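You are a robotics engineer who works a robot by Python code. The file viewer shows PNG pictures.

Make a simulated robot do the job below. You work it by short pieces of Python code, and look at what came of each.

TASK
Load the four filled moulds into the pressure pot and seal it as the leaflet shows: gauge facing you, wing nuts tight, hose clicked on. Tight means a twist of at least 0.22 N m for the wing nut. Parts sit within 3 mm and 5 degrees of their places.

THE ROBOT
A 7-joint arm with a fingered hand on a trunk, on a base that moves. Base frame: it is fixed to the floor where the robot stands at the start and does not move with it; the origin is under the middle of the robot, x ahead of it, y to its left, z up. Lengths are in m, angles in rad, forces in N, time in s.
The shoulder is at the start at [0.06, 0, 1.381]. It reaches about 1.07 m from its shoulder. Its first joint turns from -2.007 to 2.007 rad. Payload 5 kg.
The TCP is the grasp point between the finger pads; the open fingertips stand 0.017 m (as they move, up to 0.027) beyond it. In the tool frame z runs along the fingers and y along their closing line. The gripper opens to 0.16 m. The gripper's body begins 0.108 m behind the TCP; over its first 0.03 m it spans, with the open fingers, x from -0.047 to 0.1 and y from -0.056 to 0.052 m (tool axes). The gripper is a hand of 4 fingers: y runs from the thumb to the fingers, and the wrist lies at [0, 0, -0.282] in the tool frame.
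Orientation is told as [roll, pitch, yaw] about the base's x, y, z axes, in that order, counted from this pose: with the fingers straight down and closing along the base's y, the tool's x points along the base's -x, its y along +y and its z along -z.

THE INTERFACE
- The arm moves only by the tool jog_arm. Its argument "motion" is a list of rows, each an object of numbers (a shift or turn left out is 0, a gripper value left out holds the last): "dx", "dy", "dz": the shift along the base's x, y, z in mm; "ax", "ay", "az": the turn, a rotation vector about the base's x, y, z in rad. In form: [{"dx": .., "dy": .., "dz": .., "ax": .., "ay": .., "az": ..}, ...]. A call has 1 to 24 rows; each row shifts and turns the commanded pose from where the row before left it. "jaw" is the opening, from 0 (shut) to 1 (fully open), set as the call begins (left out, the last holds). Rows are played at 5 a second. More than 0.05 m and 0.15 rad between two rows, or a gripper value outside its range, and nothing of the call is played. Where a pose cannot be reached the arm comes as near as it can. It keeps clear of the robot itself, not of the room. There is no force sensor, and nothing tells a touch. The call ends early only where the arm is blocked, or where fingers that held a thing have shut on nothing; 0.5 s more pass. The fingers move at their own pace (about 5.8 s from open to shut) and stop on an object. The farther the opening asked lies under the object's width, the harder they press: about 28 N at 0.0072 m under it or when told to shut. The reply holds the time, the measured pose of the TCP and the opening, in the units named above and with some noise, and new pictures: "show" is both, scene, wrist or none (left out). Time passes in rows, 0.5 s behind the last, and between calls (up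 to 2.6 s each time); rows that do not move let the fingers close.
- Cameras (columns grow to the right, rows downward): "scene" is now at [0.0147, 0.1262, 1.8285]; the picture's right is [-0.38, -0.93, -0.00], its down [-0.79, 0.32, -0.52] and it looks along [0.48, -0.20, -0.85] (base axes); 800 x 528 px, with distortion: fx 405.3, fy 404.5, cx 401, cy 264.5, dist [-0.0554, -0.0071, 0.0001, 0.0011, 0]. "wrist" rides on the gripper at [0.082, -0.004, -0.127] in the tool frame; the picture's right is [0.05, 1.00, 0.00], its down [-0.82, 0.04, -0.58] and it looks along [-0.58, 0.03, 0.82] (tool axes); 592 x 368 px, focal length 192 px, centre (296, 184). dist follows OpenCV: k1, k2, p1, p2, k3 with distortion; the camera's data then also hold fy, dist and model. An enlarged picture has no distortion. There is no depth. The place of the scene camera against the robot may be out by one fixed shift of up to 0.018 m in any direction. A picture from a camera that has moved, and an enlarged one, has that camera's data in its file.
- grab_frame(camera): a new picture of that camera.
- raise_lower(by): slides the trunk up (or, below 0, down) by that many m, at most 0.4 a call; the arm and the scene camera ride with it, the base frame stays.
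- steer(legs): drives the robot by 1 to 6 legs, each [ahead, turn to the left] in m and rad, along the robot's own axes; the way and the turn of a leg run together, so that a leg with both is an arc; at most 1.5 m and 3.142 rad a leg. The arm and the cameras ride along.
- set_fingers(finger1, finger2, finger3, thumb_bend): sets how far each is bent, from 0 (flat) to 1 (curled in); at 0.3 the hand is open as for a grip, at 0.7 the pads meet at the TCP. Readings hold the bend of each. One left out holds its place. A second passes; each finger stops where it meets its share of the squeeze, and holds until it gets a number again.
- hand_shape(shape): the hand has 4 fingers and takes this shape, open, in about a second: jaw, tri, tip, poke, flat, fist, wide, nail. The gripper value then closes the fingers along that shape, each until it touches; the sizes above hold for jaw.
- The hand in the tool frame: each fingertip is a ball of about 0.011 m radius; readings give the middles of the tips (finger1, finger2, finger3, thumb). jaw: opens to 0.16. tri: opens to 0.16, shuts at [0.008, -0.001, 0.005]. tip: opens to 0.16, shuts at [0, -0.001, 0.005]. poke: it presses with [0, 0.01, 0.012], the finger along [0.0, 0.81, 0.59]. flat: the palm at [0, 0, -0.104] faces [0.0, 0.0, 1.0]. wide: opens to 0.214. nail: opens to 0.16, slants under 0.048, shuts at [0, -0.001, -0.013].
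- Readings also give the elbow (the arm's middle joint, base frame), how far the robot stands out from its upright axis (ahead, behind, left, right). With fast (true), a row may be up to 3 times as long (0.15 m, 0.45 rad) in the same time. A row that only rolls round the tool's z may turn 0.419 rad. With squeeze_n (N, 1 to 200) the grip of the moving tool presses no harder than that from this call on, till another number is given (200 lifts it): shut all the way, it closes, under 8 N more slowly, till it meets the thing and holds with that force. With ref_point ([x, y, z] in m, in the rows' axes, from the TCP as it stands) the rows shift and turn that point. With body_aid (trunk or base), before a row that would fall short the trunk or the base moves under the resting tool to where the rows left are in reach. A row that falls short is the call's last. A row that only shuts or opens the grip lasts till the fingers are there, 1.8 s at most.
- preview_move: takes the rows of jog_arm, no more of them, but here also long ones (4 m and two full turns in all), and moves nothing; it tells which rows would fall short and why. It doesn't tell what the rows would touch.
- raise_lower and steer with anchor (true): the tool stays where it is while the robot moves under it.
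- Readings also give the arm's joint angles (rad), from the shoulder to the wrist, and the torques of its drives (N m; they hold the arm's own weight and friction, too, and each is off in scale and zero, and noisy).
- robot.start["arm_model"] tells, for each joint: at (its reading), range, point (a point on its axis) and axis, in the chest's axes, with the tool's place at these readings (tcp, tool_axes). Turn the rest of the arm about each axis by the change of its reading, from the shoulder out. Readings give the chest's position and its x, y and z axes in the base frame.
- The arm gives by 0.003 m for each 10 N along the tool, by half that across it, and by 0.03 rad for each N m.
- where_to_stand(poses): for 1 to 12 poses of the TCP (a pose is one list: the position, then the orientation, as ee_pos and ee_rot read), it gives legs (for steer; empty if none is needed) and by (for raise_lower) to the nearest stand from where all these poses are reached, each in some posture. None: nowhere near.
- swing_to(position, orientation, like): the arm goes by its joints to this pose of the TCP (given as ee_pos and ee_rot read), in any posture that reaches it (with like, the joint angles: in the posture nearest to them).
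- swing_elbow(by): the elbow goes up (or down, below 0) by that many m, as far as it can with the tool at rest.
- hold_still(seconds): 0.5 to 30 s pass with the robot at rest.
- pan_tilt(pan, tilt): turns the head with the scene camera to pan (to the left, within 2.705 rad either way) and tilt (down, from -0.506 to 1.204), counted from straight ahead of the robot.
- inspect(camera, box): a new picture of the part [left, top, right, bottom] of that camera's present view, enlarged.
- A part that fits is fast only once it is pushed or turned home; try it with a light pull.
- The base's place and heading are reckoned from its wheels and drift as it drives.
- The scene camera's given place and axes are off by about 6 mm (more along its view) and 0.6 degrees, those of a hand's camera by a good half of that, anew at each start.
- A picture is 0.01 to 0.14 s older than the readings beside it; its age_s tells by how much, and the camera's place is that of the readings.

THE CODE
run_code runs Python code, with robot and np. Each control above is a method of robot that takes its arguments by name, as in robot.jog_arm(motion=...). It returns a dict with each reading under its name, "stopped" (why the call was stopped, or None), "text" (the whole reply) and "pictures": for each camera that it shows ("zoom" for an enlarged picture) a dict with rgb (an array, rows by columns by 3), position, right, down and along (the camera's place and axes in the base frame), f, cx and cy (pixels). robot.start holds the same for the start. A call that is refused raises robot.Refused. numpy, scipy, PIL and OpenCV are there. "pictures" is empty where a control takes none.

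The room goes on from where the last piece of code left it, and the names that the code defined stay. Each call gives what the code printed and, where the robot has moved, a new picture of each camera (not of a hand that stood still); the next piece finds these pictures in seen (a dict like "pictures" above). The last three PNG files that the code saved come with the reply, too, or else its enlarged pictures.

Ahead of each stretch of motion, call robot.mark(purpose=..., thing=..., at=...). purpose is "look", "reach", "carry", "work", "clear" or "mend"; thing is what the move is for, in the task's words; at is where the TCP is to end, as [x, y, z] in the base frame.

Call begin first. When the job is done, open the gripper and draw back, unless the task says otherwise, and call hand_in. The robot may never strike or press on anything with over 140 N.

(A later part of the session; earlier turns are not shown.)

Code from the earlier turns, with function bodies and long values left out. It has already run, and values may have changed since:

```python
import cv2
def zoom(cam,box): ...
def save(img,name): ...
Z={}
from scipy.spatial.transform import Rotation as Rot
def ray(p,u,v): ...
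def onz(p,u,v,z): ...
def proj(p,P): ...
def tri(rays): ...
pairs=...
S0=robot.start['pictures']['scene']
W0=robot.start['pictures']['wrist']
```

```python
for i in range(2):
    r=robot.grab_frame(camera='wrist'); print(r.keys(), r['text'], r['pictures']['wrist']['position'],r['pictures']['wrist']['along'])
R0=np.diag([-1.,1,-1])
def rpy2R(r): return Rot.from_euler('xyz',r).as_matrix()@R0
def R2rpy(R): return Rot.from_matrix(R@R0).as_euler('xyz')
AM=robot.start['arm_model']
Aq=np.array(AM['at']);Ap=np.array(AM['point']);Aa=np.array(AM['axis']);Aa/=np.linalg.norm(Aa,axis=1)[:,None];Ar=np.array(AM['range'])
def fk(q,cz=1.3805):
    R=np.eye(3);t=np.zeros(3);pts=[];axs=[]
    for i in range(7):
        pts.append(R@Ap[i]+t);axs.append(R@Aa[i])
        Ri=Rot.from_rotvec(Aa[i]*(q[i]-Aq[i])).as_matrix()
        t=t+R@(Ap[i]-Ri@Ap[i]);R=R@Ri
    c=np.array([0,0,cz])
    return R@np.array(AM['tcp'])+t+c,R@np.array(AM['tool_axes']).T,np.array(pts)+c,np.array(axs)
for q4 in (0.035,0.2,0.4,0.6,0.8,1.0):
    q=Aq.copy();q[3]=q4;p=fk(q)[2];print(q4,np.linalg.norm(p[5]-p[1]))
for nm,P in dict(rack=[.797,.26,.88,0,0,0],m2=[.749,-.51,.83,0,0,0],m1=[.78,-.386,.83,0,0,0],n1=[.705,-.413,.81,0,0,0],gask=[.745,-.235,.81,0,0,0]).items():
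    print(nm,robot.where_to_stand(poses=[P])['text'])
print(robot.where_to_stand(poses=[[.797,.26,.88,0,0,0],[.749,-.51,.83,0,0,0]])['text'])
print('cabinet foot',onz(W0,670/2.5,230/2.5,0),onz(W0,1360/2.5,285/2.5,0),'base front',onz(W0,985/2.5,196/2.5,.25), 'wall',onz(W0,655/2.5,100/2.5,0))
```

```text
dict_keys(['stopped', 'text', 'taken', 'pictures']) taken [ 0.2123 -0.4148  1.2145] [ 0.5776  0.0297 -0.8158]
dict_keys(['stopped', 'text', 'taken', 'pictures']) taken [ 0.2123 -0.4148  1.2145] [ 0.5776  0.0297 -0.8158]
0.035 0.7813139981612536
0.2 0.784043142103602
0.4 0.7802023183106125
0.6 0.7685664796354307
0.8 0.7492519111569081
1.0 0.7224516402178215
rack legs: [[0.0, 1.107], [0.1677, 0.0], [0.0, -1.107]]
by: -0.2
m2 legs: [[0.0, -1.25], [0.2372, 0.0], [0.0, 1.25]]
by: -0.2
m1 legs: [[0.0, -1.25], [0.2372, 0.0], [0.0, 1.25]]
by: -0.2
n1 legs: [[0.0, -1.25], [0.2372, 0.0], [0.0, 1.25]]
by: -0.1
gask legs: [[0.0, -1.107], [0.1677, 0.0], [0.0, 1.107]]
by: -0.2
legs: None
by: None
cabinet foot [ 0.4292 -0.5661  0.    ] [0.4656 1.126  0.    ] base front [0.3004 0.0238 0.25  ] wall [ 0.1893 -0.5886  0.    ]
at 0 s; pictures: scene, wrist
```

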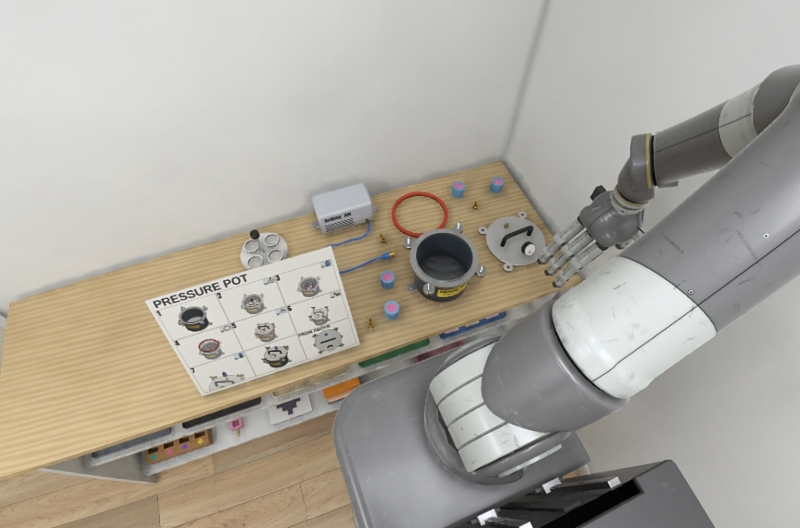

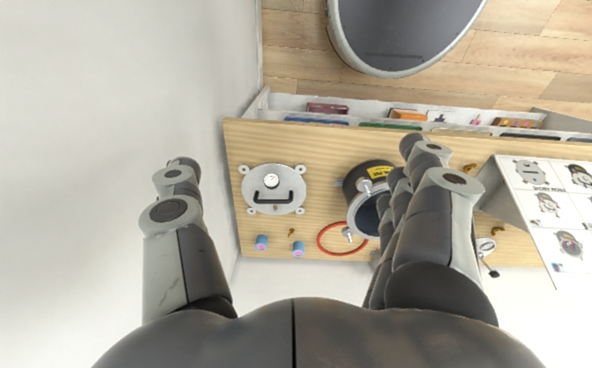

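```python
def circfit(P):
    P=np.array(P)[:,:2];A=np.c_[2*P,np.ones(len(P))];s=np.linalg.lstsq(A,(P**2).sum(1),rcond=None)[0]
    r=np.sqrt(s[2]+s[0]**2+s[1]**2);return s[:2].round(4),round(r,4),round(np.std(np.linalg.norm(P-s[:2],axis=1)),4)
def cf(p,pts,z,s=2): return circfit([onz(p,u/s,v/s,z) for u,v in pts])
p=Z['s_pot']
print('inner',cf(p,[(441,410),(780,133),(1141,440),(810,725),(520,600),(1050,640),(530,220)],.918))
print('lip outer',cf(p,[(428,420),(780,122),(1154,440),(810,738)],.918))
print('flange',cf(p,[(366,420),(770,85),(1213,470),(820,802),(480,680)],.914))
st=[onz(p,u/2,v/2,.936) for u,v in [(351,187),(609,751),(1268,534),(972,2)]];print(st,circfit(st))
print('lug',cf(p,[(528,830),(672,820),(600,880),(550,778),(660,785)],.908))
print('mould',cf(p,[(3,685),(177,680),(95,603),(88,755)],.84))
def height(p,top,bot,z0,s=2):
    B=onz(p,bot[0]/s,bot[1]/s,z0);o,d=ray(p,top[0]/s,top[1]/s)
    t=(B[:2]-o[:2])@d[:2]/(d[:2]@d[:2]);return B,(o+t*d)
print('mould h',height(p,(88,755),(92,830),.8))
print('stud h',height(p,(1268,534),(1246,606),.908))
print('pot foot',cf(p,[(410,660),(440,820),(560,940),(740,990),(900,965),(1030,860),(1085,740)],.8))
print('floor in',cf(p,[(480,525),(600,437),(740,412),(900,455),(1000,530),(1050,610)],.805))
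p=Z['s_rack']
print('rack',cf(p,[(329,690),(400,880),(850,245),(1150,350),(1235,560),(1180,745),(390,520)],.805))
for pts in ([(413,515),(565,382),(520,596),(672,480)],[(797,400),(950,272),(1056,355),(905,484)],[(475,815),(635,684),(743,775),(580,908)],[(866,700),(1020,570),(1133,660),(975,790)]):
    print('ring',cf(p,pts,.813))
print('knob h',height(p,(592,253),(787,612),.805))
print('knob',cf(p,[(507,270),(605,187),(678,240),(585,322)],.895))
print('ring h',height(p,(905,500),(918,527),.805))
Z['s_gask']=zoom('scene',[385,172,510,250])
Z['s_hose']=zoom('scene',[355,225,415,270])
Z['s_m34']=zoom('scene',[340,265,430,335])
for k in ['s_gask','s_hose','s_m34']: save(cv2.resize(Z[k]['rgb'],None,fx=2,fy=2,interpolation=cv2.INTER_CUBIC),k+'.png')
```

```text
inner (array([ 0.5106, -0.1993]), np.float64(0.0759), np.float64(0.0002))
lip outer (array([ 0.5106, -0.1991]), np.float64(0.0789), np.float64(0.0003))
flange (array([ 0.5106, -0.1989]), np.float64(0.0923), np.float64(0.0004))
[array([ 0.5913, -0.1291,  0.936 ]), array([ 0.4415, -0.1239,  0.936 ]), array([ 0.4371, -0.2733,  0.936 ]), array([ 0.5858, -0.2778,  0.936 ])] (array([ 0.5138, -0.2008]), np.float64(0.1055), np.float64(0.0001))
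lug (array([ 0.4408, -0.1236]), np.float64(0.0148), np.float64(0.0005))
mould (array([ 0.5492, -0.0487]), np.float64(0.0199), np.float64(0.0))
mould h (array([ 0.5326, -0.0417,  0.8   ]), array([ 0.5326, -0.0418,  0.8364]))
stud h (array([ 0.436 , -0.2729,  0.908 ]), array([ 0.4363, -0.2726,  0.9375]))
pot foot (array([ 0.5103, -0.1986]), np.float64(0.0801), np.float64(0.0008))
floor in (array([ 0.5085, -0.1982]), np.float64(0.076), np.float64(0.0002))
rack (array([0.79  , 0.2613]), np.float64(0.0715), np.float64(0.0009))
ring (array([0.8222, 0.2917]), np.float64(0.0206), np.float64(0.0001))
ring (array([0.8206, 0.2298]), np.float64(0.0208), np.float64(0.0001))
ring (array([0.7604, 0.2934]), np.float64(0.0206), np.float64(0.0))
ring (array([0.7587, 0.2319]), np.float64(0.0208), np.float64(0.0001))
knob h (array([0.79  , 0.2614, 0.805 ]), array([0.7899, 0.2619, 0.9034]))
knob (array([0.7967, 0.2631]), np.float64(0.0126), np.float64(0.0001))
ring h (array([0.7983, 0.2384, 0.805 ]), array([0.7983, 0.2383, 0.8127]))
at 0 s; pictures: s_gask.png, s_hose.png, s_m34.png
```

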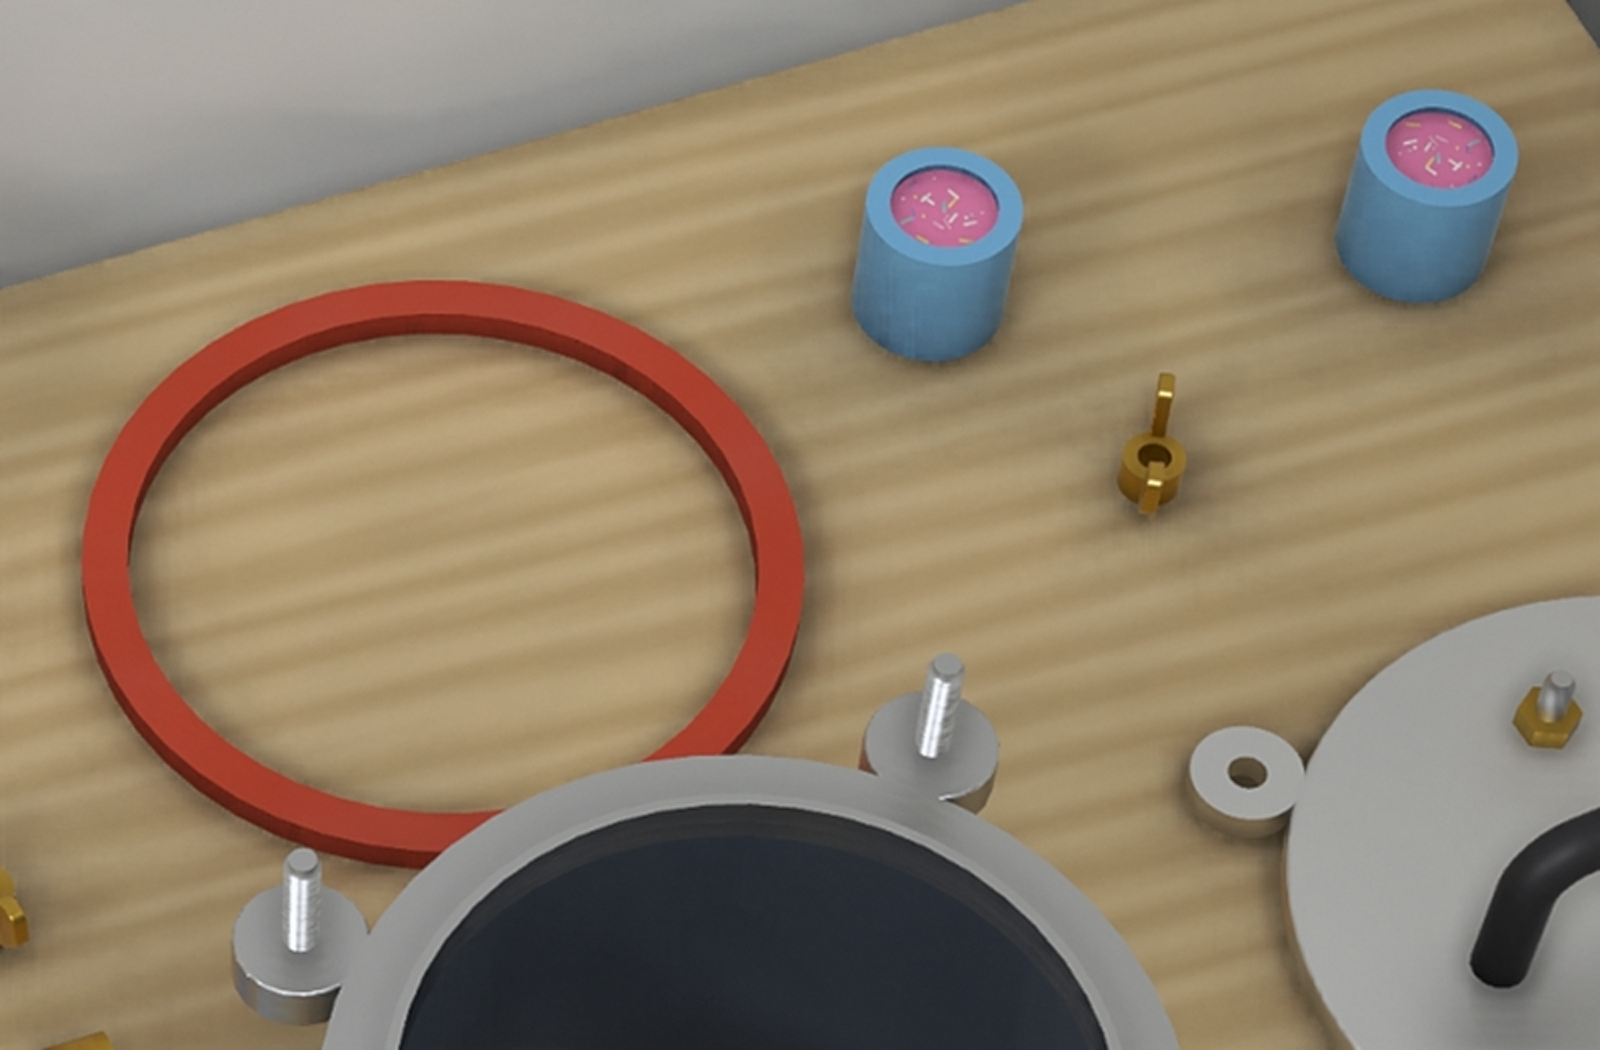

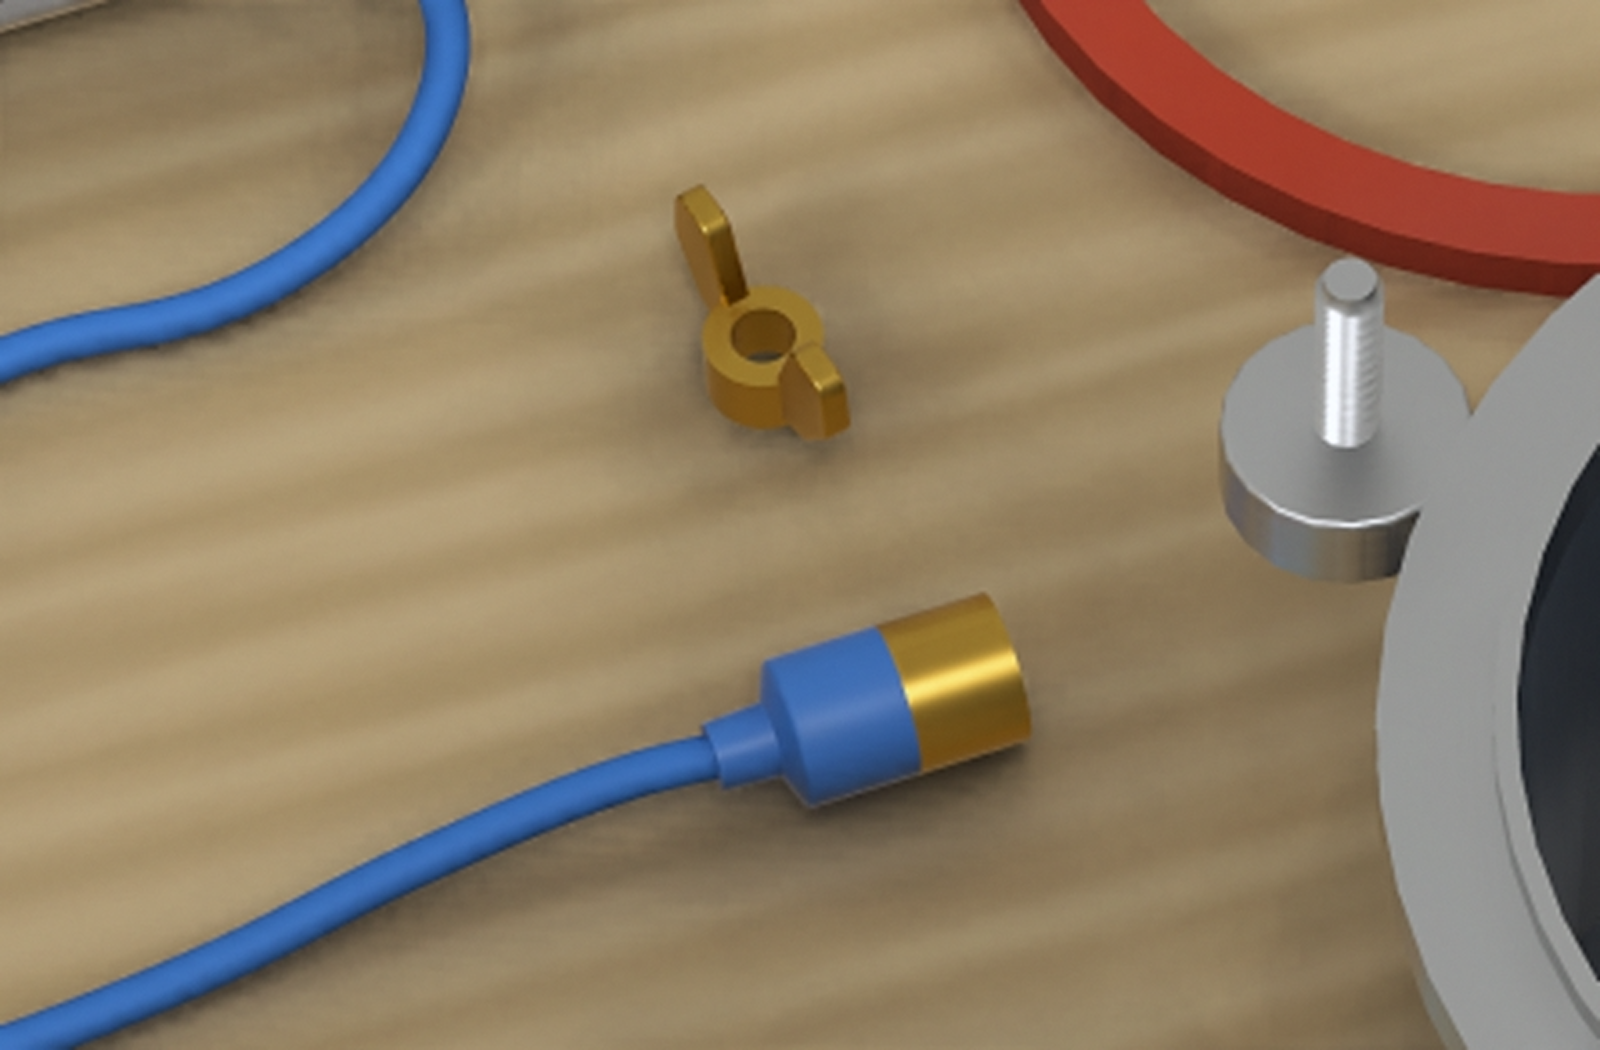

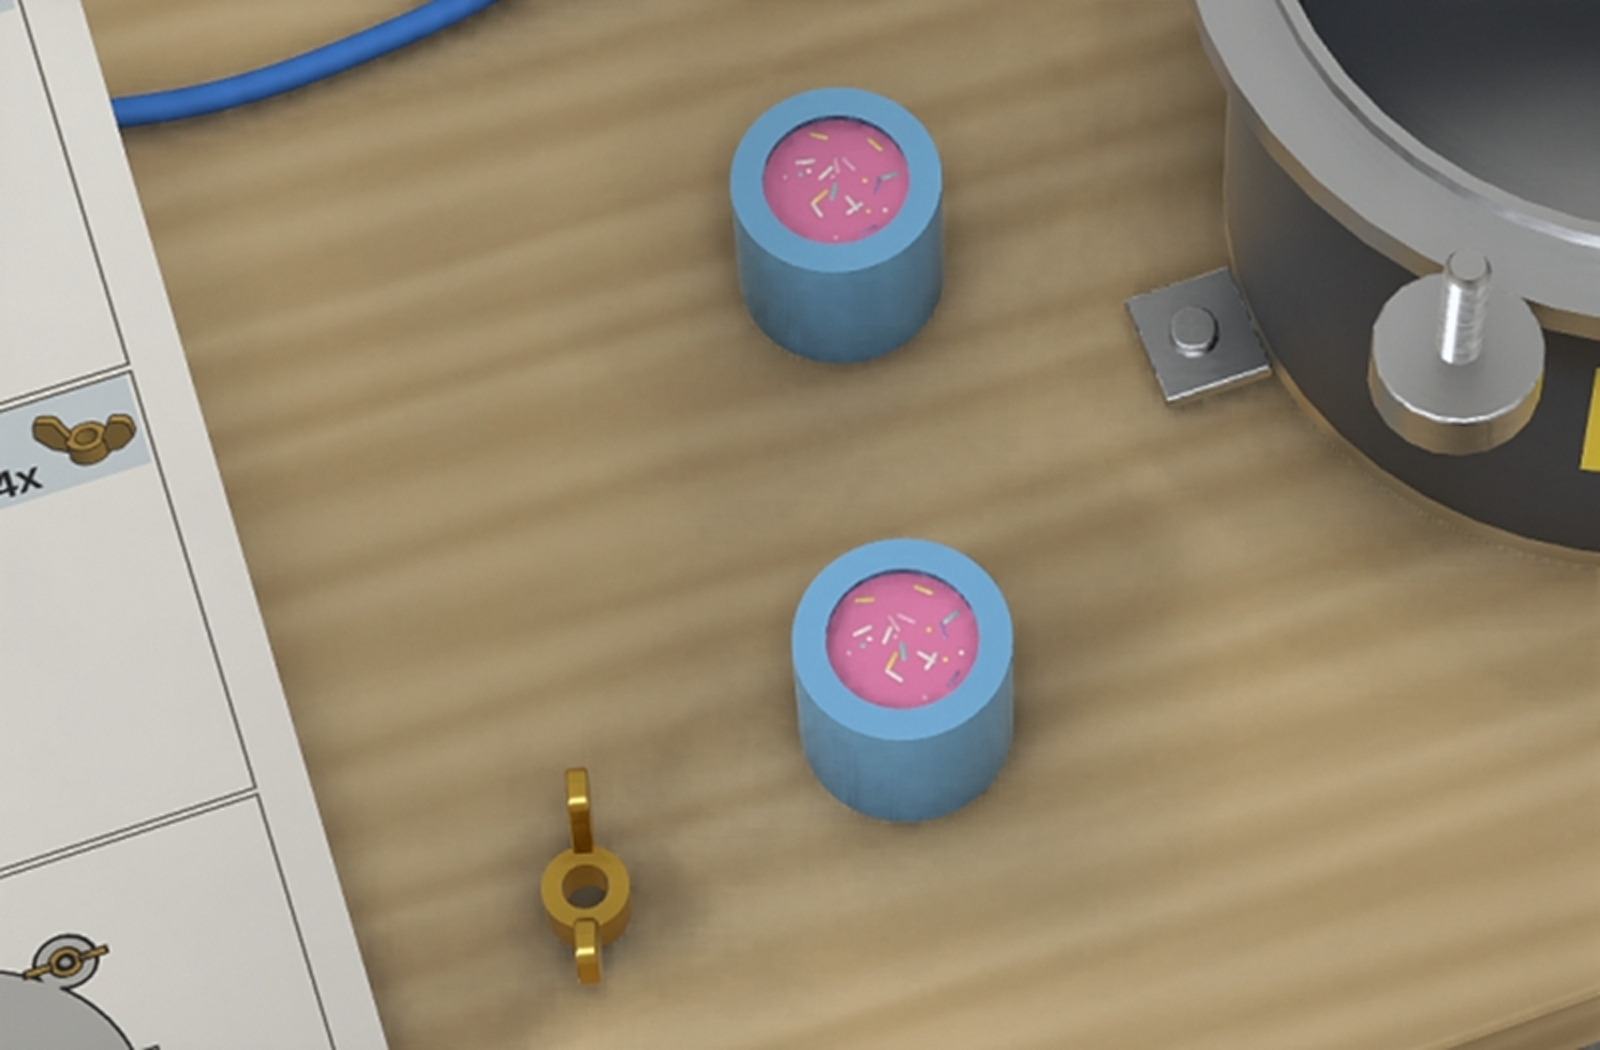

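```python
st0=robot.start
Rt=rpy2R(st0['ee_rot']);Pt=np.array(st0['ee_pos'])
def toolray(p,u,v,Pt,Rt):
    o,d=ray(p,u,v);return Rt.T@(o-Pt),Rt.T@d
def onx(r,x): o,d=r;return o+d*(x-o[0])/d[0]
print('cam in tool',Rt.T@(W0['position']-Pt))
for nm,(u,v,x) in dict(f1pip=(1137,445,.0425),f1dip=(1085,367,.042),thpip=(420,523,.014),thdip=(431,433,.013),f1tip=(1037,368,.03),thtip=(466,424,0),f2tip=(998,446,0),f3tip=(968,510,-.03)).items():
    print(nm,onx(toolray(W0,u/2.5,v/2.5,Pt,Rt),x))
for nm,(u,v,x) in dict(f1pip=(672,796,.0425),f1dip=(565,887,.042),f2pip=(600,698,.0125),f2dip=(497,792,.012),f3pip=(532,603,-.0175),f3dip=(433,700,-.018),f1mcp=(872,615,.04),f1tip=(495,905,.03)).items():
    print(nm,onx(toolray(Z['s_hand'],u/2,v/2,Pt,Rt),x))
Z['w_f']=zoom('wrist',[340,110,540,330]);Z['w_t']=zoom('wrist',[110,130,270,330])
save(np.hstack([cv2.resize(Z[k]['rgb'],None,fx=1.5,fy=1.5,interpolation=cv2.INTER_CUBIC) for k in ['w_t','w_f']]),'a.png')
Z['s_tips']=zoom('scene',[532,245,592,295]);save(Z['s_tips']['rgb'],'b.png')
```

```text
cam in tool [ 0.0805 -0.0051 -0.1272]
f1pip [ 0.0425  0.0586 -0.0649]
f1dip [ 0.042   0.0693 -0.0336]
thpip [ 0.014  -0.0634 -0.0586]
thdip [ 0.013  -0.0786 -0.0257]
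f1tip [ 0.03    0.0779 -0.0068]
thtip [ 0.     -0.0852 -0.0003]
f2tip [0.     0.0814 0.0005]
f3tip [-0.03   0.083  0.004]
f1pip [ 0.0425  0.0681 -0.0793]
f1dip [ 0.042   0.0834 -0.0433]
f2pip [ 0.0125  0.0686 -0.0801]
f2dip [ 0.012   0.0836 -0.0435]
f3pip [-0.0175  0.0685 -0.0808]
f3dip [-0.018   0.0833 -0.0434]
f1mcp [ 0.04    0.0386 -0.1379]
f1tip [ 0.03    0.0848 -0.0146]
at 0 s; pictures: a.png, b.png
```

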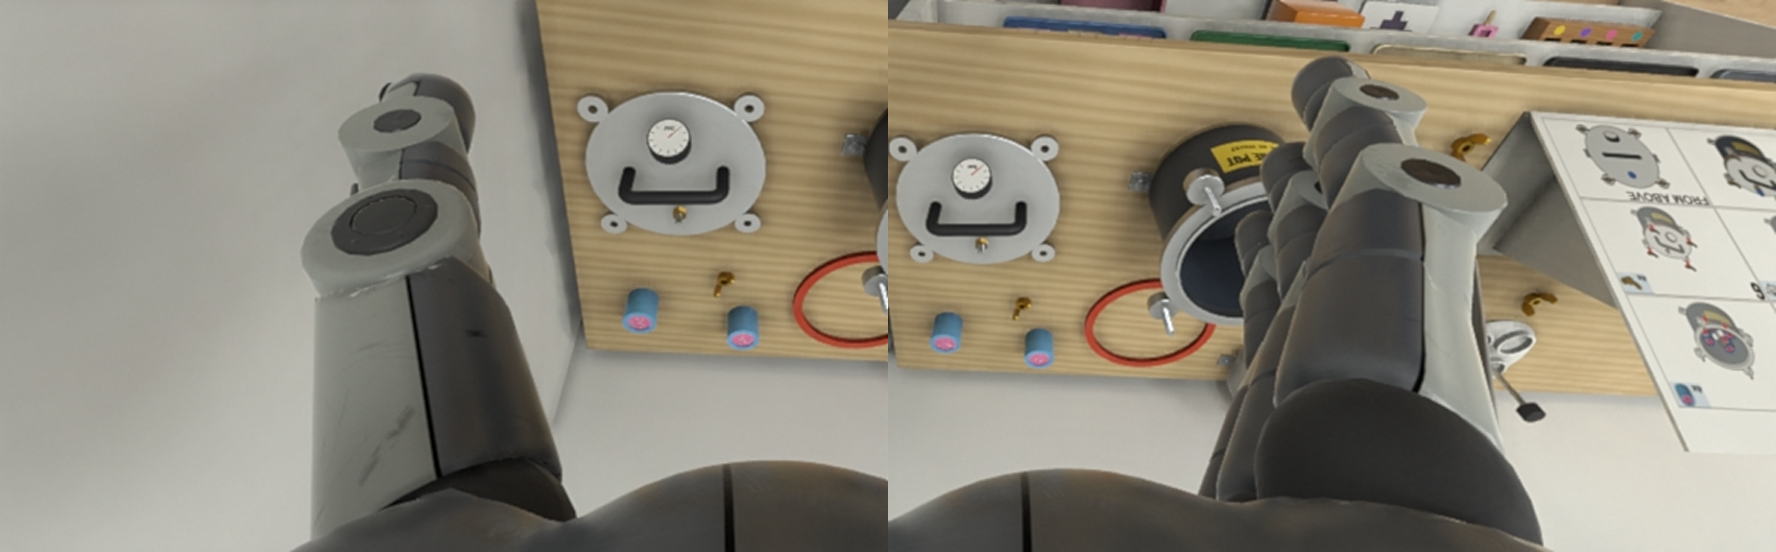

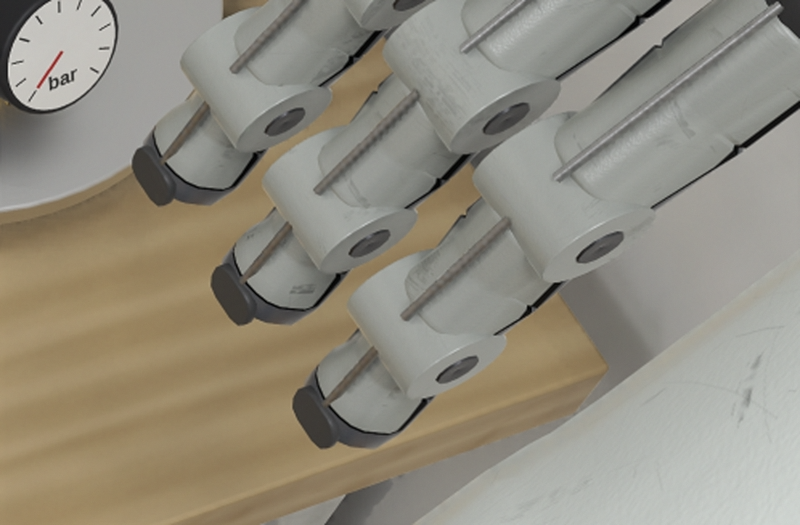

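```python
Z['s_base']=zoom('scene',[300,300,620,528]);Z['w_base']=zoom('wrist',[230,0,500,150])
for k in ['s_base','w_base']: save(cv2.resize(Z[k]['rgb'],None,fx=2,fy=2,interpolation=cv2.INTER_CUBIC),k+'.png')
```

```text
at 0 s; pictures: s_base.png, w_base.png
```

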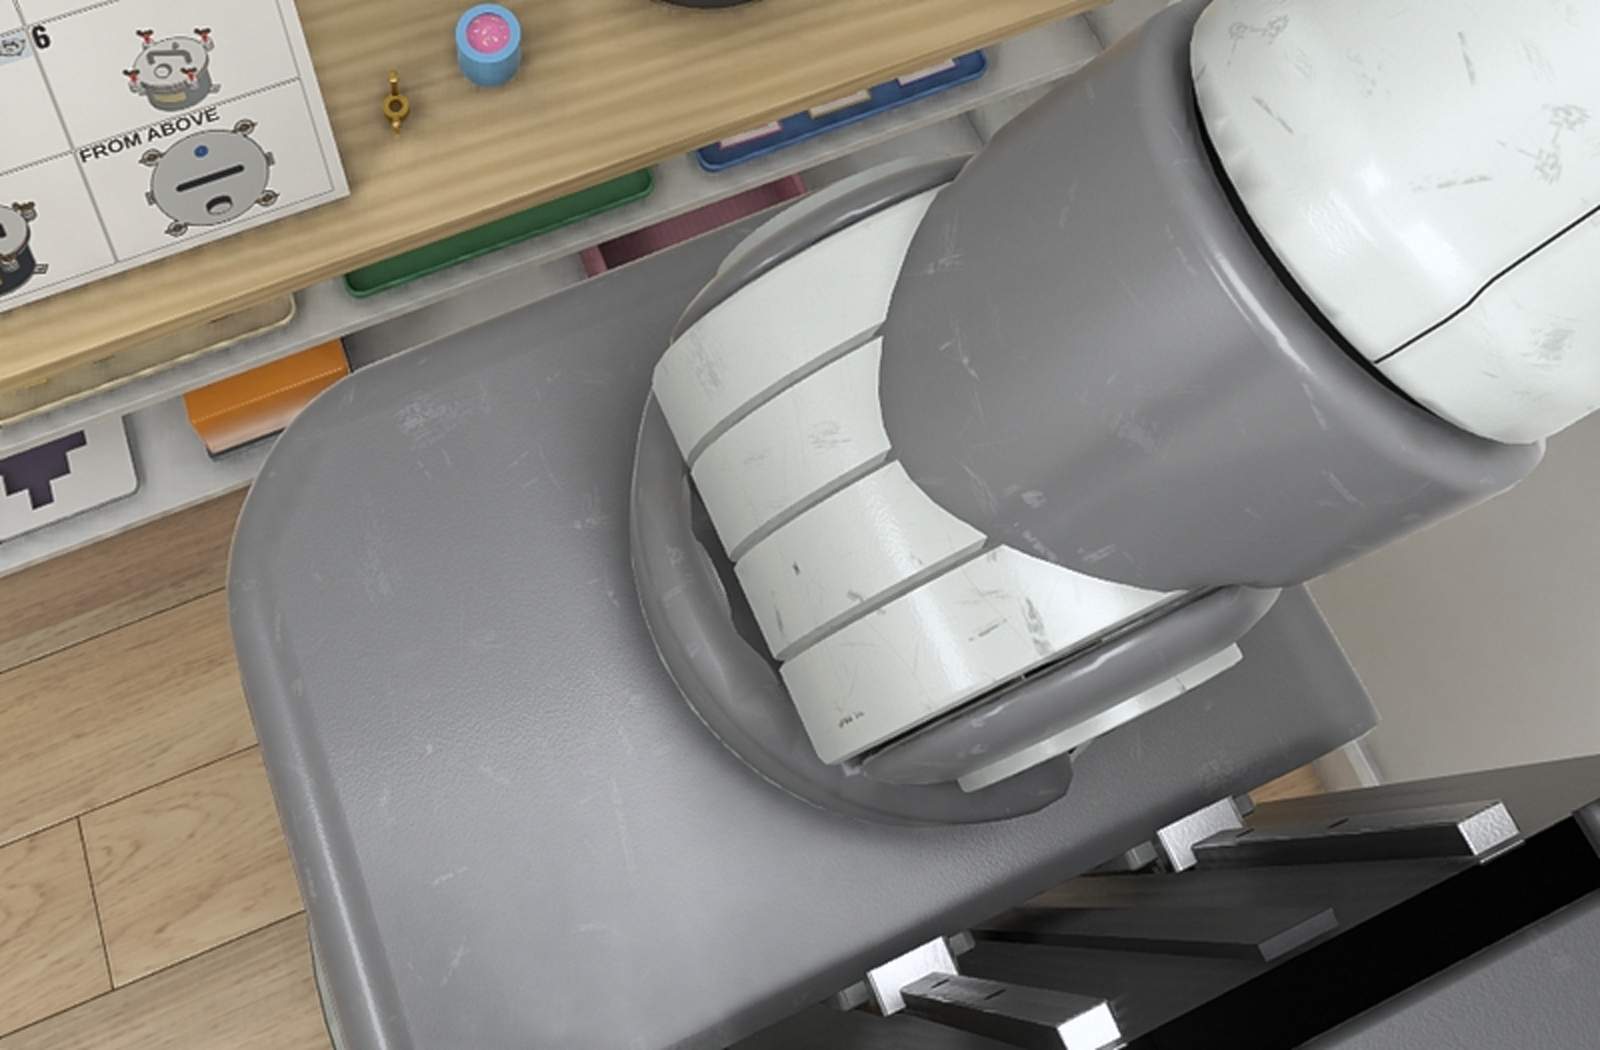

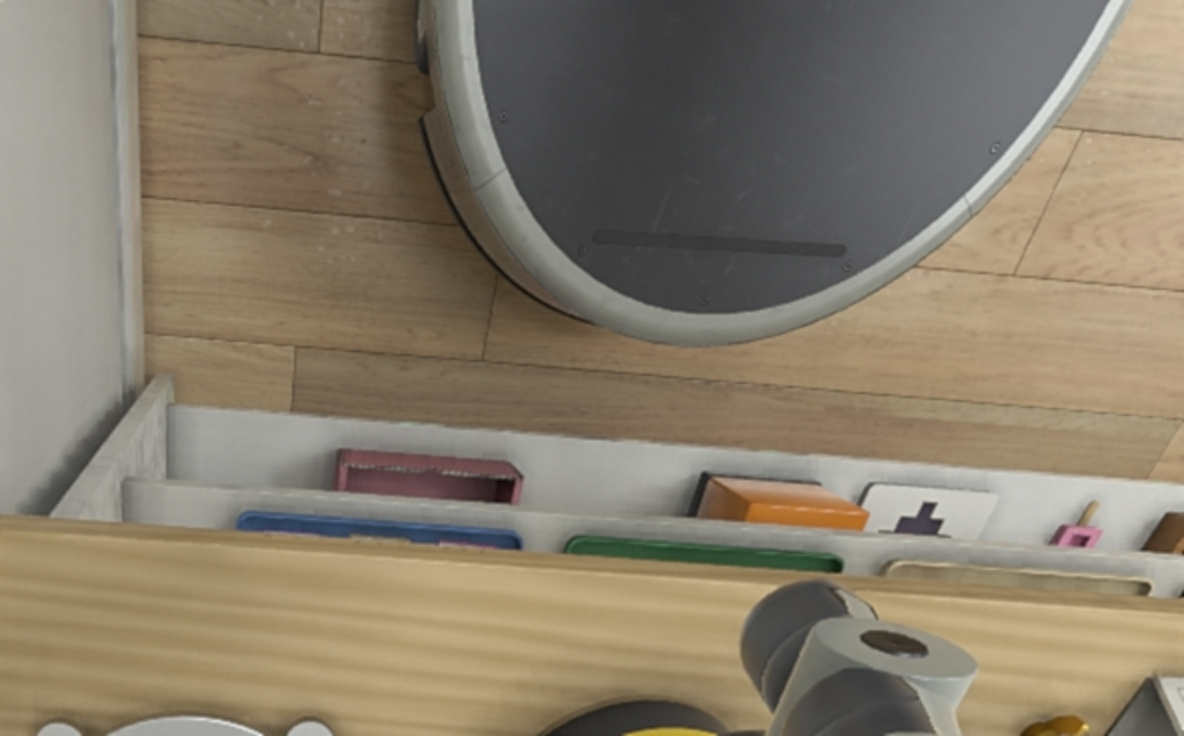

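```python
p=Z['w_base']
print('panel foot',onz(p,160/2,378/2,0))
for z in (.15,.2,.25,.3): print(z,cf(p,[(430,60),(455,190),(530,290),(700,346),(850,305),(1000,190),(1120,30)],z))
print('tray corner',tri([ray(Z['s_base'],355/2,295/2),ray(p,838/2,556/2)]),tri([ray(Z['s_base'],652/2,190/2),ray(p,570/2,538/2)]))
print('orange',tri([ray(Z['s_base'],213/2,458/2),ray(p,820/2,483/2)]))
for z in (.1,.4,.45):print('shelf edge',z,onz(p,700/2,512/2,z),onz(p,700/2,445/2,z))
```

```text
panel foot [ 0.3994 -0.5737  0.    ]
0.15 (array([-0.0169,  0.0232]), np.float64(0.3338), np.float64(0.0032))
0.2 (array([-0.0061,  0.0026]), np.float64(0.3181), np.float64(0.0031))
0.25 (array([ 0.0046, -0.018 ]), np.float64(0.3024), np.float64(0.0029))
0.3 (array([ 0.0154, -0.0385]), np.float64(0.2867), np.float64(0.0028))
tray corner (array([0.4481, 0.0955, 0.4606]), [0.0055, 0.0055]) (array([ 0.4395, -0.1545,  0.4687]), [0.003, 0.003])
orange (array([0.461 , 0.2611, 0.1234]), [0.0047, 0.0047])
shelf edge 0.1 [0.505 0.134 0.1  ] [0.4245 0.1067 0.1   ]
shelf edge 0.4 [ 0.4262 -0.0137  0.4   ] [ 0.3674 -0.0336  0.4   ]
shelf edge 0.45 [ 0.4131 -0.0384  0.45  ] [ 0.3579 -0.057   0.45  ]
at 0 s; pictures: none, as the robot has not moved
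```

```python
robot.mark(purpose='reach',thing='rack',at=[0.79,0.26,0.90])
L=robot.steer(legs=[[0.06,0]])
print(L['text'])
```

```text
clock: 1.5
ee_pos: [0.3529, -0.4106, 1.0884]
ee_rot: [0.0, -0.001, 0.0]
gripper_width: 0.1599
shape: jaw
bend: [0.3, 0.3, 0.3, 0.3]
fingertips: [[0.0304, 0.0898, 0.0069], [-0.0001, 0.0902, 0.0069], [-0.03, 0.09, 0.0067], [-0.0005, -0.0918, 0.0038]]
joint angles: [1.55, 0.644, 0.583, 2.053, -0.792, 0.719, -2.306]
joint torques: [0.29, -21.9, 10.25, -4.6, 0.6, -0.17, 0.2]
elbow: [0.1465, -0.2551, 1.6677]
trunk travel left (down, up): [-0.99, 0.0]
robot x, y, heading: [0.0584, -0.0003, 0.004]
stands out: [0.358, 0.302, 0.345, 0.518]
chest position: [0.0611, -0.0002, 1.3816]
chest axes: [[1.0, -0.0004, 0.0006], [0.0004, 1.0, 0.0001], [-0.0006, -0.0001, 1.0]]
head pan, tilt: [-0.384, 1.025]
at 1 s; pictures: scene, wrist
```

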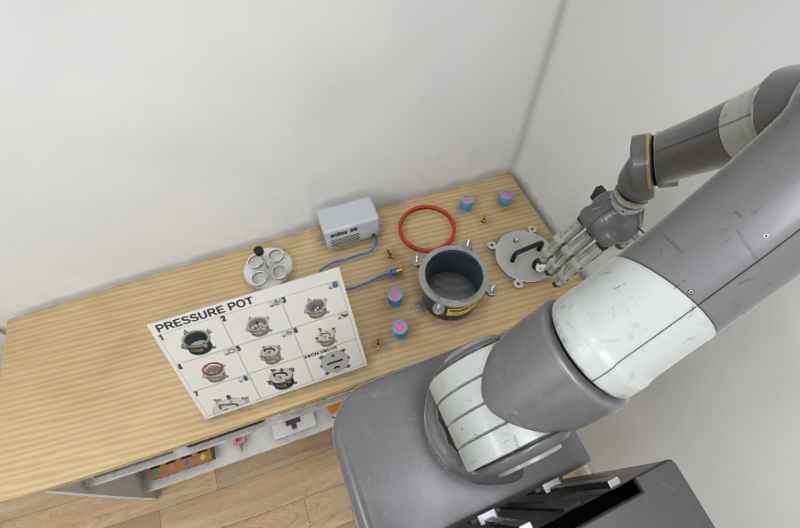

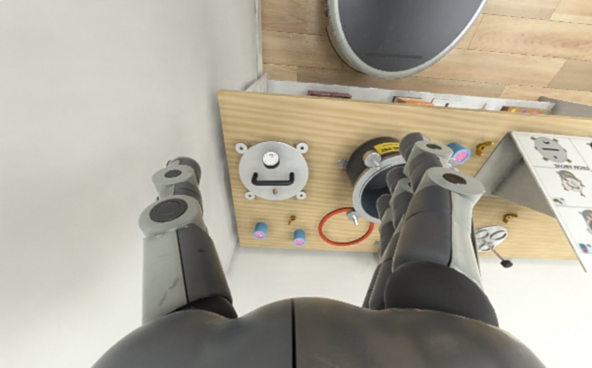

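```python
import time
def mosaic(cam,box,zf):
    W,H=(800,528) if cam=='scene' else (592,368)
    tw,th=W/zf,H/zf
    nx=max(1,int(np.ceil((box[2]-box[0]-tw)/(tw*.93)))+1);ny=max(1,int(np.ceil((box[3]-box[1]-th)/(th*.93)))+1)
    xs=np.linspace(box[0],box[2]-tw,nx) if nx>1 else [np.clip((box[0]+box[2]-tw)/2,0,W-tw)]
    ys=np.linspace(box[1],box[3]-th,ny) if ny>1 else [np.clip((box[1]+box[3]-th)/2,0,H-th)]
    T=[zoom(cam,[int(x),int(y),int(x+tw),int(y+th)]) for y in ys for x in xs]
    F=(405.3 if cam=='scene' else 192.2)*zf
    x0=min(-t['cx']/t['f'] for t in T);x1=max((t['rgb'].shape[1]-t['cx'])/t['f'] for t in T)
    y0=min(-t['cy']/t['f'] for t in T);y1=max((t['rgb'].shape[0]-t['cy'])/t['f'] for t in T)
    cx,cy=round(-x0*F),round(-y0*F);w,h=int((x1-x0)*F),int((y1-y0)*F)
    out=np.zeros((h,w,3),np.uint8)
    for t in T:
        s=F/t['f'];M=np.array([[s,0,cx-s*t['cx']+.5*s-.5],[0,s,cy-s*t['cy']+.5*s-.5]])
        im=cv2.warpAffine(t['rgb'],M,(w,h),flags=cv2.INTER_CUBIC,borderMode=cv2.BORDER_REPLICATE)
        m=np.zeros(t['rgb'].shape[:2],np.uint8);m[1:-1,1:-1]=1
        m=cv2.warpAffine(m,M,(w,h),flags=cv2.INTER_NEAREST)>0
        out[m]=im[m]
    d={k:T[0][k] for k in ('position','right','down','along')};d.update(rgb=out,f=F,cx=cx,cy=cy,cam=cam)
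    return d
ST={}
def station(name,sbox=None,wbox=(0,0,592,330),wz=3,sz=6):
    s={'L':{k:v for k,v in L.items() if k not in('pictures',)}}
    if wbox: s['w']=mosaic('wrist',wbox,wz)
    if sbox: s['s']=mosaic('scene',sbox,sz)
    ST[name]=s;return s
t=time.time()
s=station('A',sbox=(235,170,630,360))
print(time.time()-t)
for k in 'ws': print({a:b for a,b in s[k].items() if a!='rgb'},s[k]['rgb'].shape)
save(s['w']['rgb'],'a.png');save(cv2.resize(s['s']['rgb'],None,fx=.66,fy=.66,interpolation=cv2.INTER_AREA),'b.png')
```

```text
18.827810764312744
{'position': array([ 0.2718, -0.4157,  1.2134]), 'right': array([-0.0509,  0.9987,  0.001 ]), 'down': array([0.8152, 0.041 , 0.5777]), 'along': array([ 0.577 ,  0.0303, -0.8163]), 'f': 576.5999999999999, 'cx': 888, 'cy': 552, 'cam': 'wrist'} (989, 1775, 3)
{'position': array([0.0748, 0.1265, 1.8286]), 'right': array([-0.3754, -0.9269, -0.0003]), 'down': array([-0.7913,  0.3207, -0.5205]), 'along': array([ 0.4825, -0.1951, -0.8539]), 'f': 2431.8, 'cx': 1014, 'cy': 582, 'cam': 'scene'} (1171, 2416, 3)
at 1 s; pictures: a.png, b.png
```

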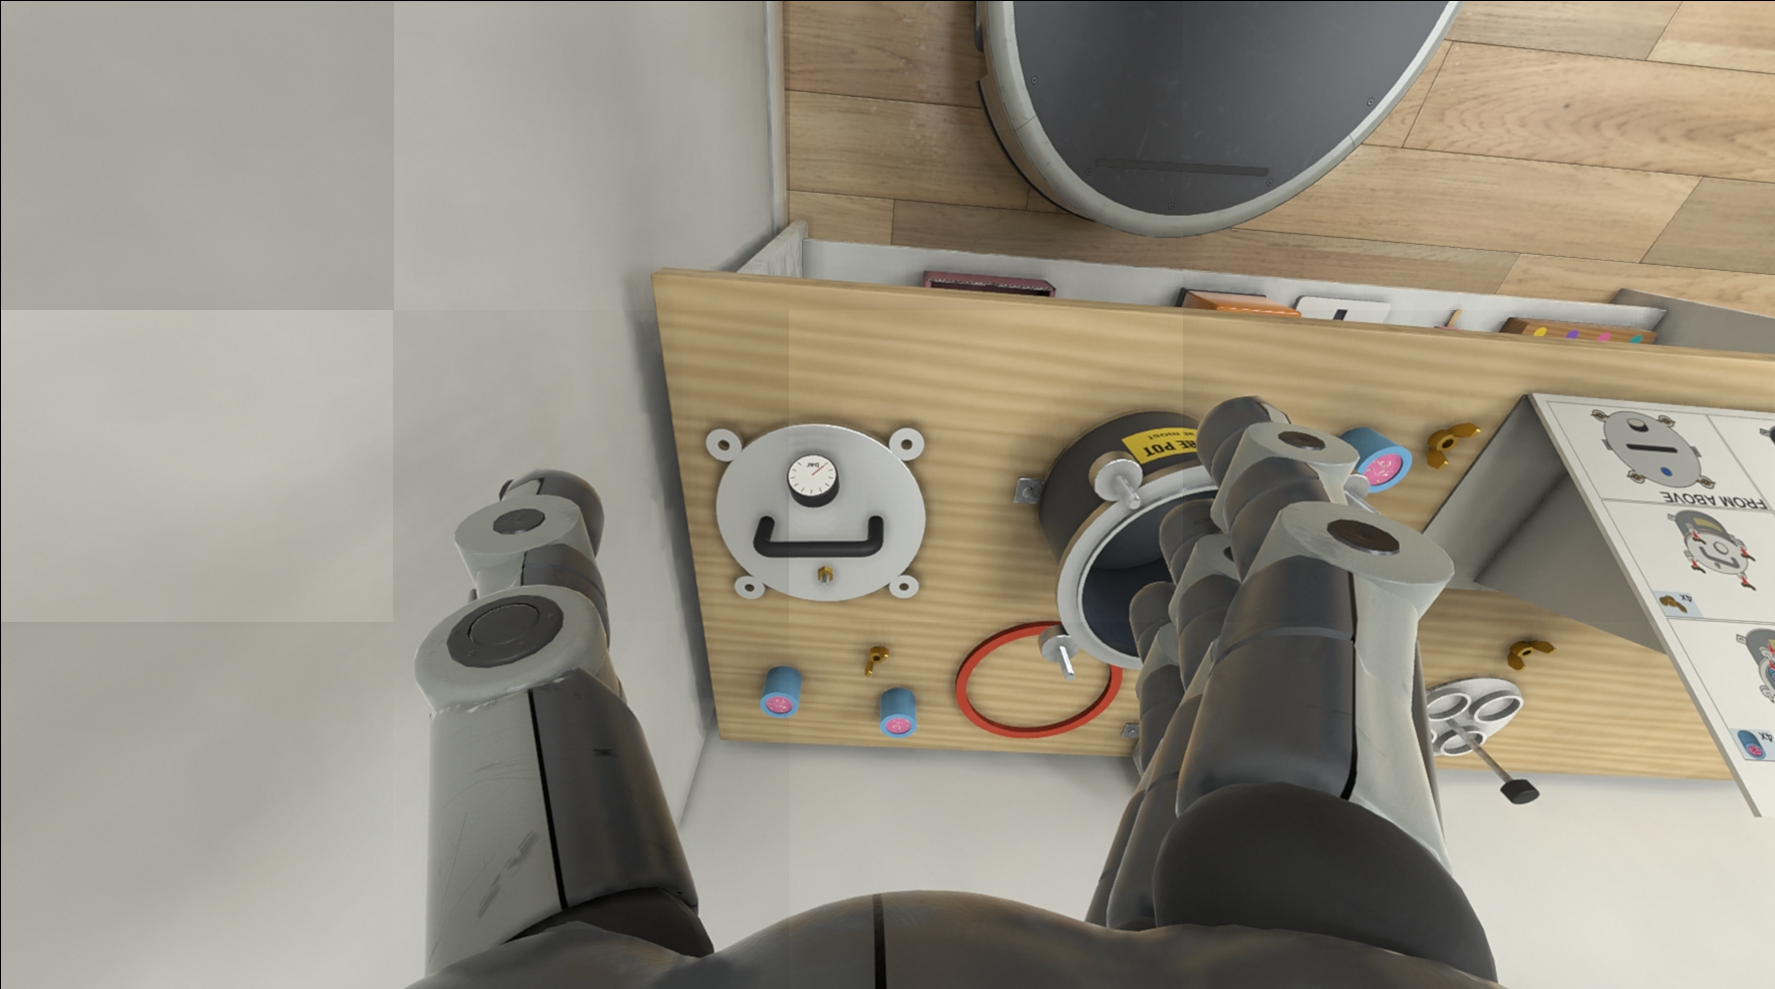

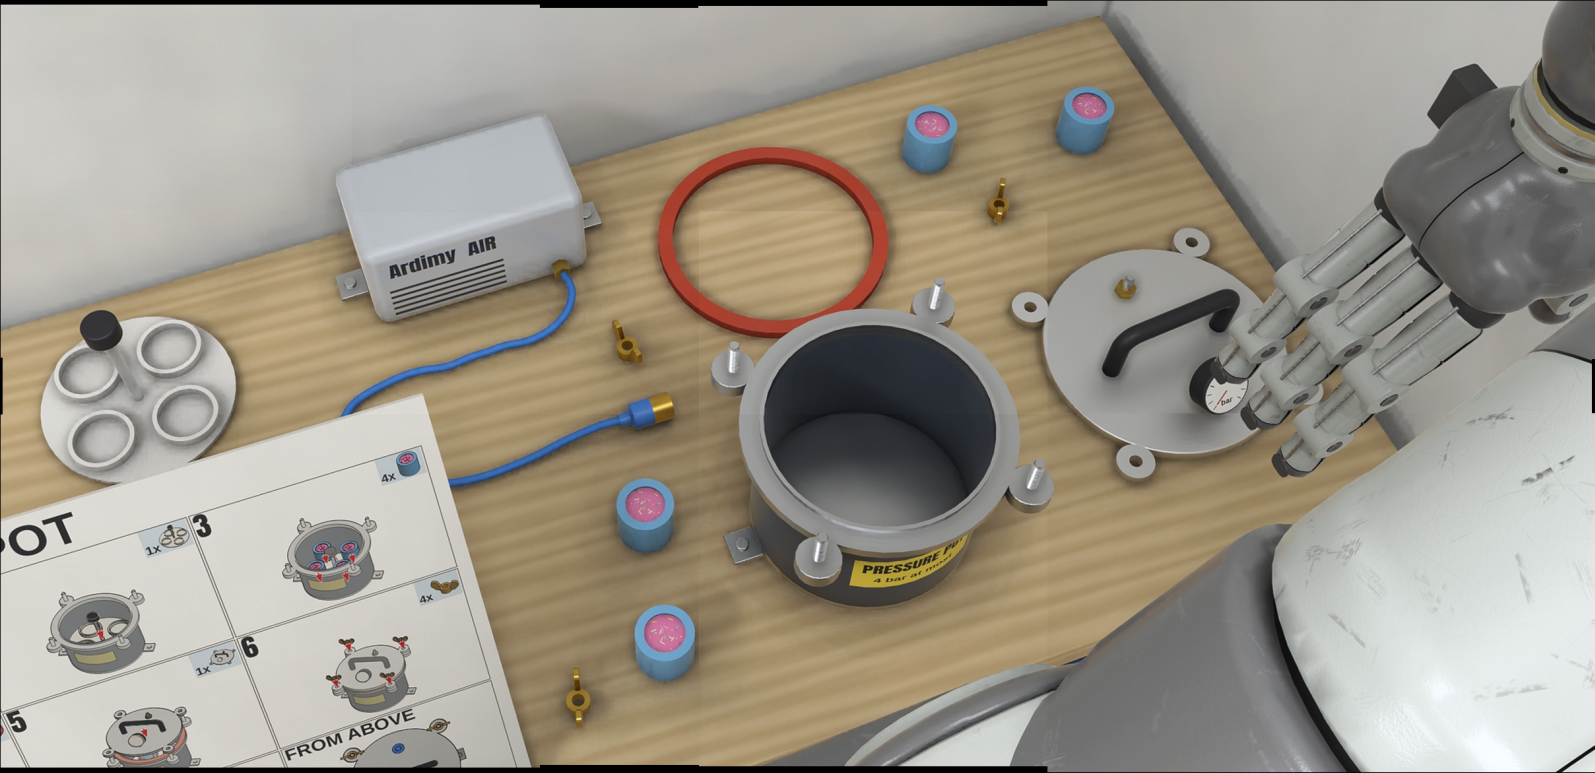

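```python
CH=np.array([0.06,0,0.])
def fkb(q,cz=None):
    cz=L['chest position'][2] if cz is None else cz
    P,R,pts,ax=fk(q,cz);return P+CH,R,pts+CH,ax
def ik(P,R,q0,cz=None,it=60):
    q=np.array(q0,float)
    for i in range(it):
        p,r,pts,ax=fkb(q,cz);e=np.r_[P-p,Rot.from_matrix(R@r.T).as_rotvec()]
        if np.linalg.norm(e)<1e-5:break
        J=np.vstack([np.cross(ax,p-pts).T,ax.T]);dq=J.T@np.linalg.solve(J@J.T+1e-4*np.eye(6),e)
        q=np.clip(q+dq*min(1,.2/np.abs(dq).max()),Ar[:,0],Ar[:,1])
    return q,np.linalg.norm(e)
def Rz(a): return Rot.from_rotvec([0,0,a]).as_matrix()
def Ry(a): return Rot.from_rotvec([0,a,0]).as_matrix()
def Rx(a): return Rot.from_rotvec([a,0,0]).as_matrix()
def ori(yaw,lean=0,roll=0):
    # lean>0: fingertips point away from the camera side (ahead at yaw 0); roll>0: tips point to the fingers' side
    return Rz(yaw)@Ry(-lean)@Rx(roll)@R0
from scipy.spatial.transform import Slerp
CMD=[np.array([0.3529,-0.4106,1.0874]),rpy2R([0,-0.0005,0])]
def mkrows(wps,step=.04,rstep=.12,start=None,smooth=0):
    P,R=start or CMD;Ps=[P];Rs=[R]
    for w in wps:
        P1=np.array(w[0],float);R1=R if len(w)<2 or w[1] is None else w[1];stp=w[2] if len(w)>2 else step
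        rv=Rot.from_matrix(R1@R.T).as_rotvec()
        n=max(1,int(np.ceil(max(np.linalg.norm(P1-P)/stp,np.linalg.norm(rv)/rstep)-1e-9)))
        for i in range(1,n+1): Ps.append(P+(P1-P)*i/n);Rs.append(Rot.from_rotvec(rv*i/n).as_matrix()@R)
        P,R=P1,R1
    Ps=np.array(Ps)
    for k in range(smooth): Ps[1:-1]=.25*Ps[:-2]+.5*Ps[1:-1]+.25*Ps[2:]
    rows=[]
    for i in range(1,len(Ps)):
        d=(Ps[i]-Ps[i-1])*1000;a=Rot.from_matrix(Rs[i]@Rs[i-1].T).as_rotvec()
        rows.append(dict(zip(('dx','dy','dz','ax','ay','az'),map(float,np.r_[d,a]))))
    return rows,Ps,Rs
LOG=[]
def brief():
    print('t',L['clock'],'stop',L['stopped'],'pos',L['ee_pos'],'rot',L['ee_rot'],'w',L['gripper_width'],'| cmd',CMD[0],R2rpy(CMD[1]))
    print('  q',L['joint angles'],'tau',L['joint torques'],'elbow',L['elbow'],'chest',L['chest position'][2]);print('  tips',L['fingertips'],L['bend'])
def play(rows,Ps,Rs,jaw=None,quiet=False,**kw):
    global L
    for i in range(0,len(rows),24):
        a=dict(kw)
        if jaw is not None and i==0:a['jaw']=float(jaw)
        L=robot.jog_arm(motion=rows[i:i+24],show='wrist',**a)
        j=min(i+24,len(rows));CMD[0],CMD[1]=Ps[j].copy(),Rs[j]
        w=L['pictures']['wrist'];LOG.append(dict(cmd=(CMD[0].copy(),CMD[1].copy()),L={k:v for k,v in L.items() if k!='pictures'},w={k:w[k] for k in('position','right','down','along')}))
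        if L['stopped']: print(L['text']);break
    if not quiet: brief()
    return not L['stopped']
def go(wps,jaw=None,step=.04,rstep=.12,smooth=0,quiet=False,**kw):
    return play(*mkrows(wps,step,rstep,smooth=smooth),jaw=jaw,quiet=quiet,**kw)
def sim(wps,q=None,cz=None,pv=True):
    q=L['joint angles'] if q is None else q;start=tuple(CMD);allr=[]
    for w in wps:
        rows,Ps,Rs=mkrows([w[:2]],start=start)
        for P,R in zip(Ps,Rs): q,e=ik(P,R,q,cz)
        allr+=mkrows([w[:2]],9,9,start=start)[0];start=(Ps[-1],Rs[-1])
        print(Ps[-1],'q',q.round(2),'err %.4f'%e,'elbow',fkb(q,cz)[2][3].round(3))
    if pv: print(robot.preview_move(motion=allr)['text'])
    return q
sim([([.53,-.21,1.04],ori(.12,.05)),([.74,0,1.03],ori(.26,.1)),([.78,.26,.97],ori(.37,.15)),([.79,.26,.9],None)]);
```

```text
[ 0.53 -0.21  1.04] q [ 0.95  0.71  0.52  2.11 -0.88  0.53 -1.68] err 0.0000 elbow [ 0.299 -0.215  1.651]
[0.74 0.   1.03] q [ 0.41  0.97  0.56  1.61 -0.92  0.77 -1.55] err 0.0000 elbow [ 0.438 -0.116  1.573]
[0.78 0.26 0.97] q [-0.07  1.22  0.53  1.24 -0.98  0.84 -1.34] err 0.0000 elbow [0.493 0.046 1.483]
[0.79 0.26 0.9 ] q [-0.1   1.38  0.51  1.1  -1.    0.8  -1.36] err 0.0000 elbow [0.502 0.058 1.422]
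every row is in reach
fingertips at the last pose, as now bent (base frame): [[0.732, 0.334, 0.889], [0.759, 0.345, 0.893], [0.787, 0.356, 0.898], [0.825, 0.175, 0.896]]
at 1 s; pictures: scene, wrist
```

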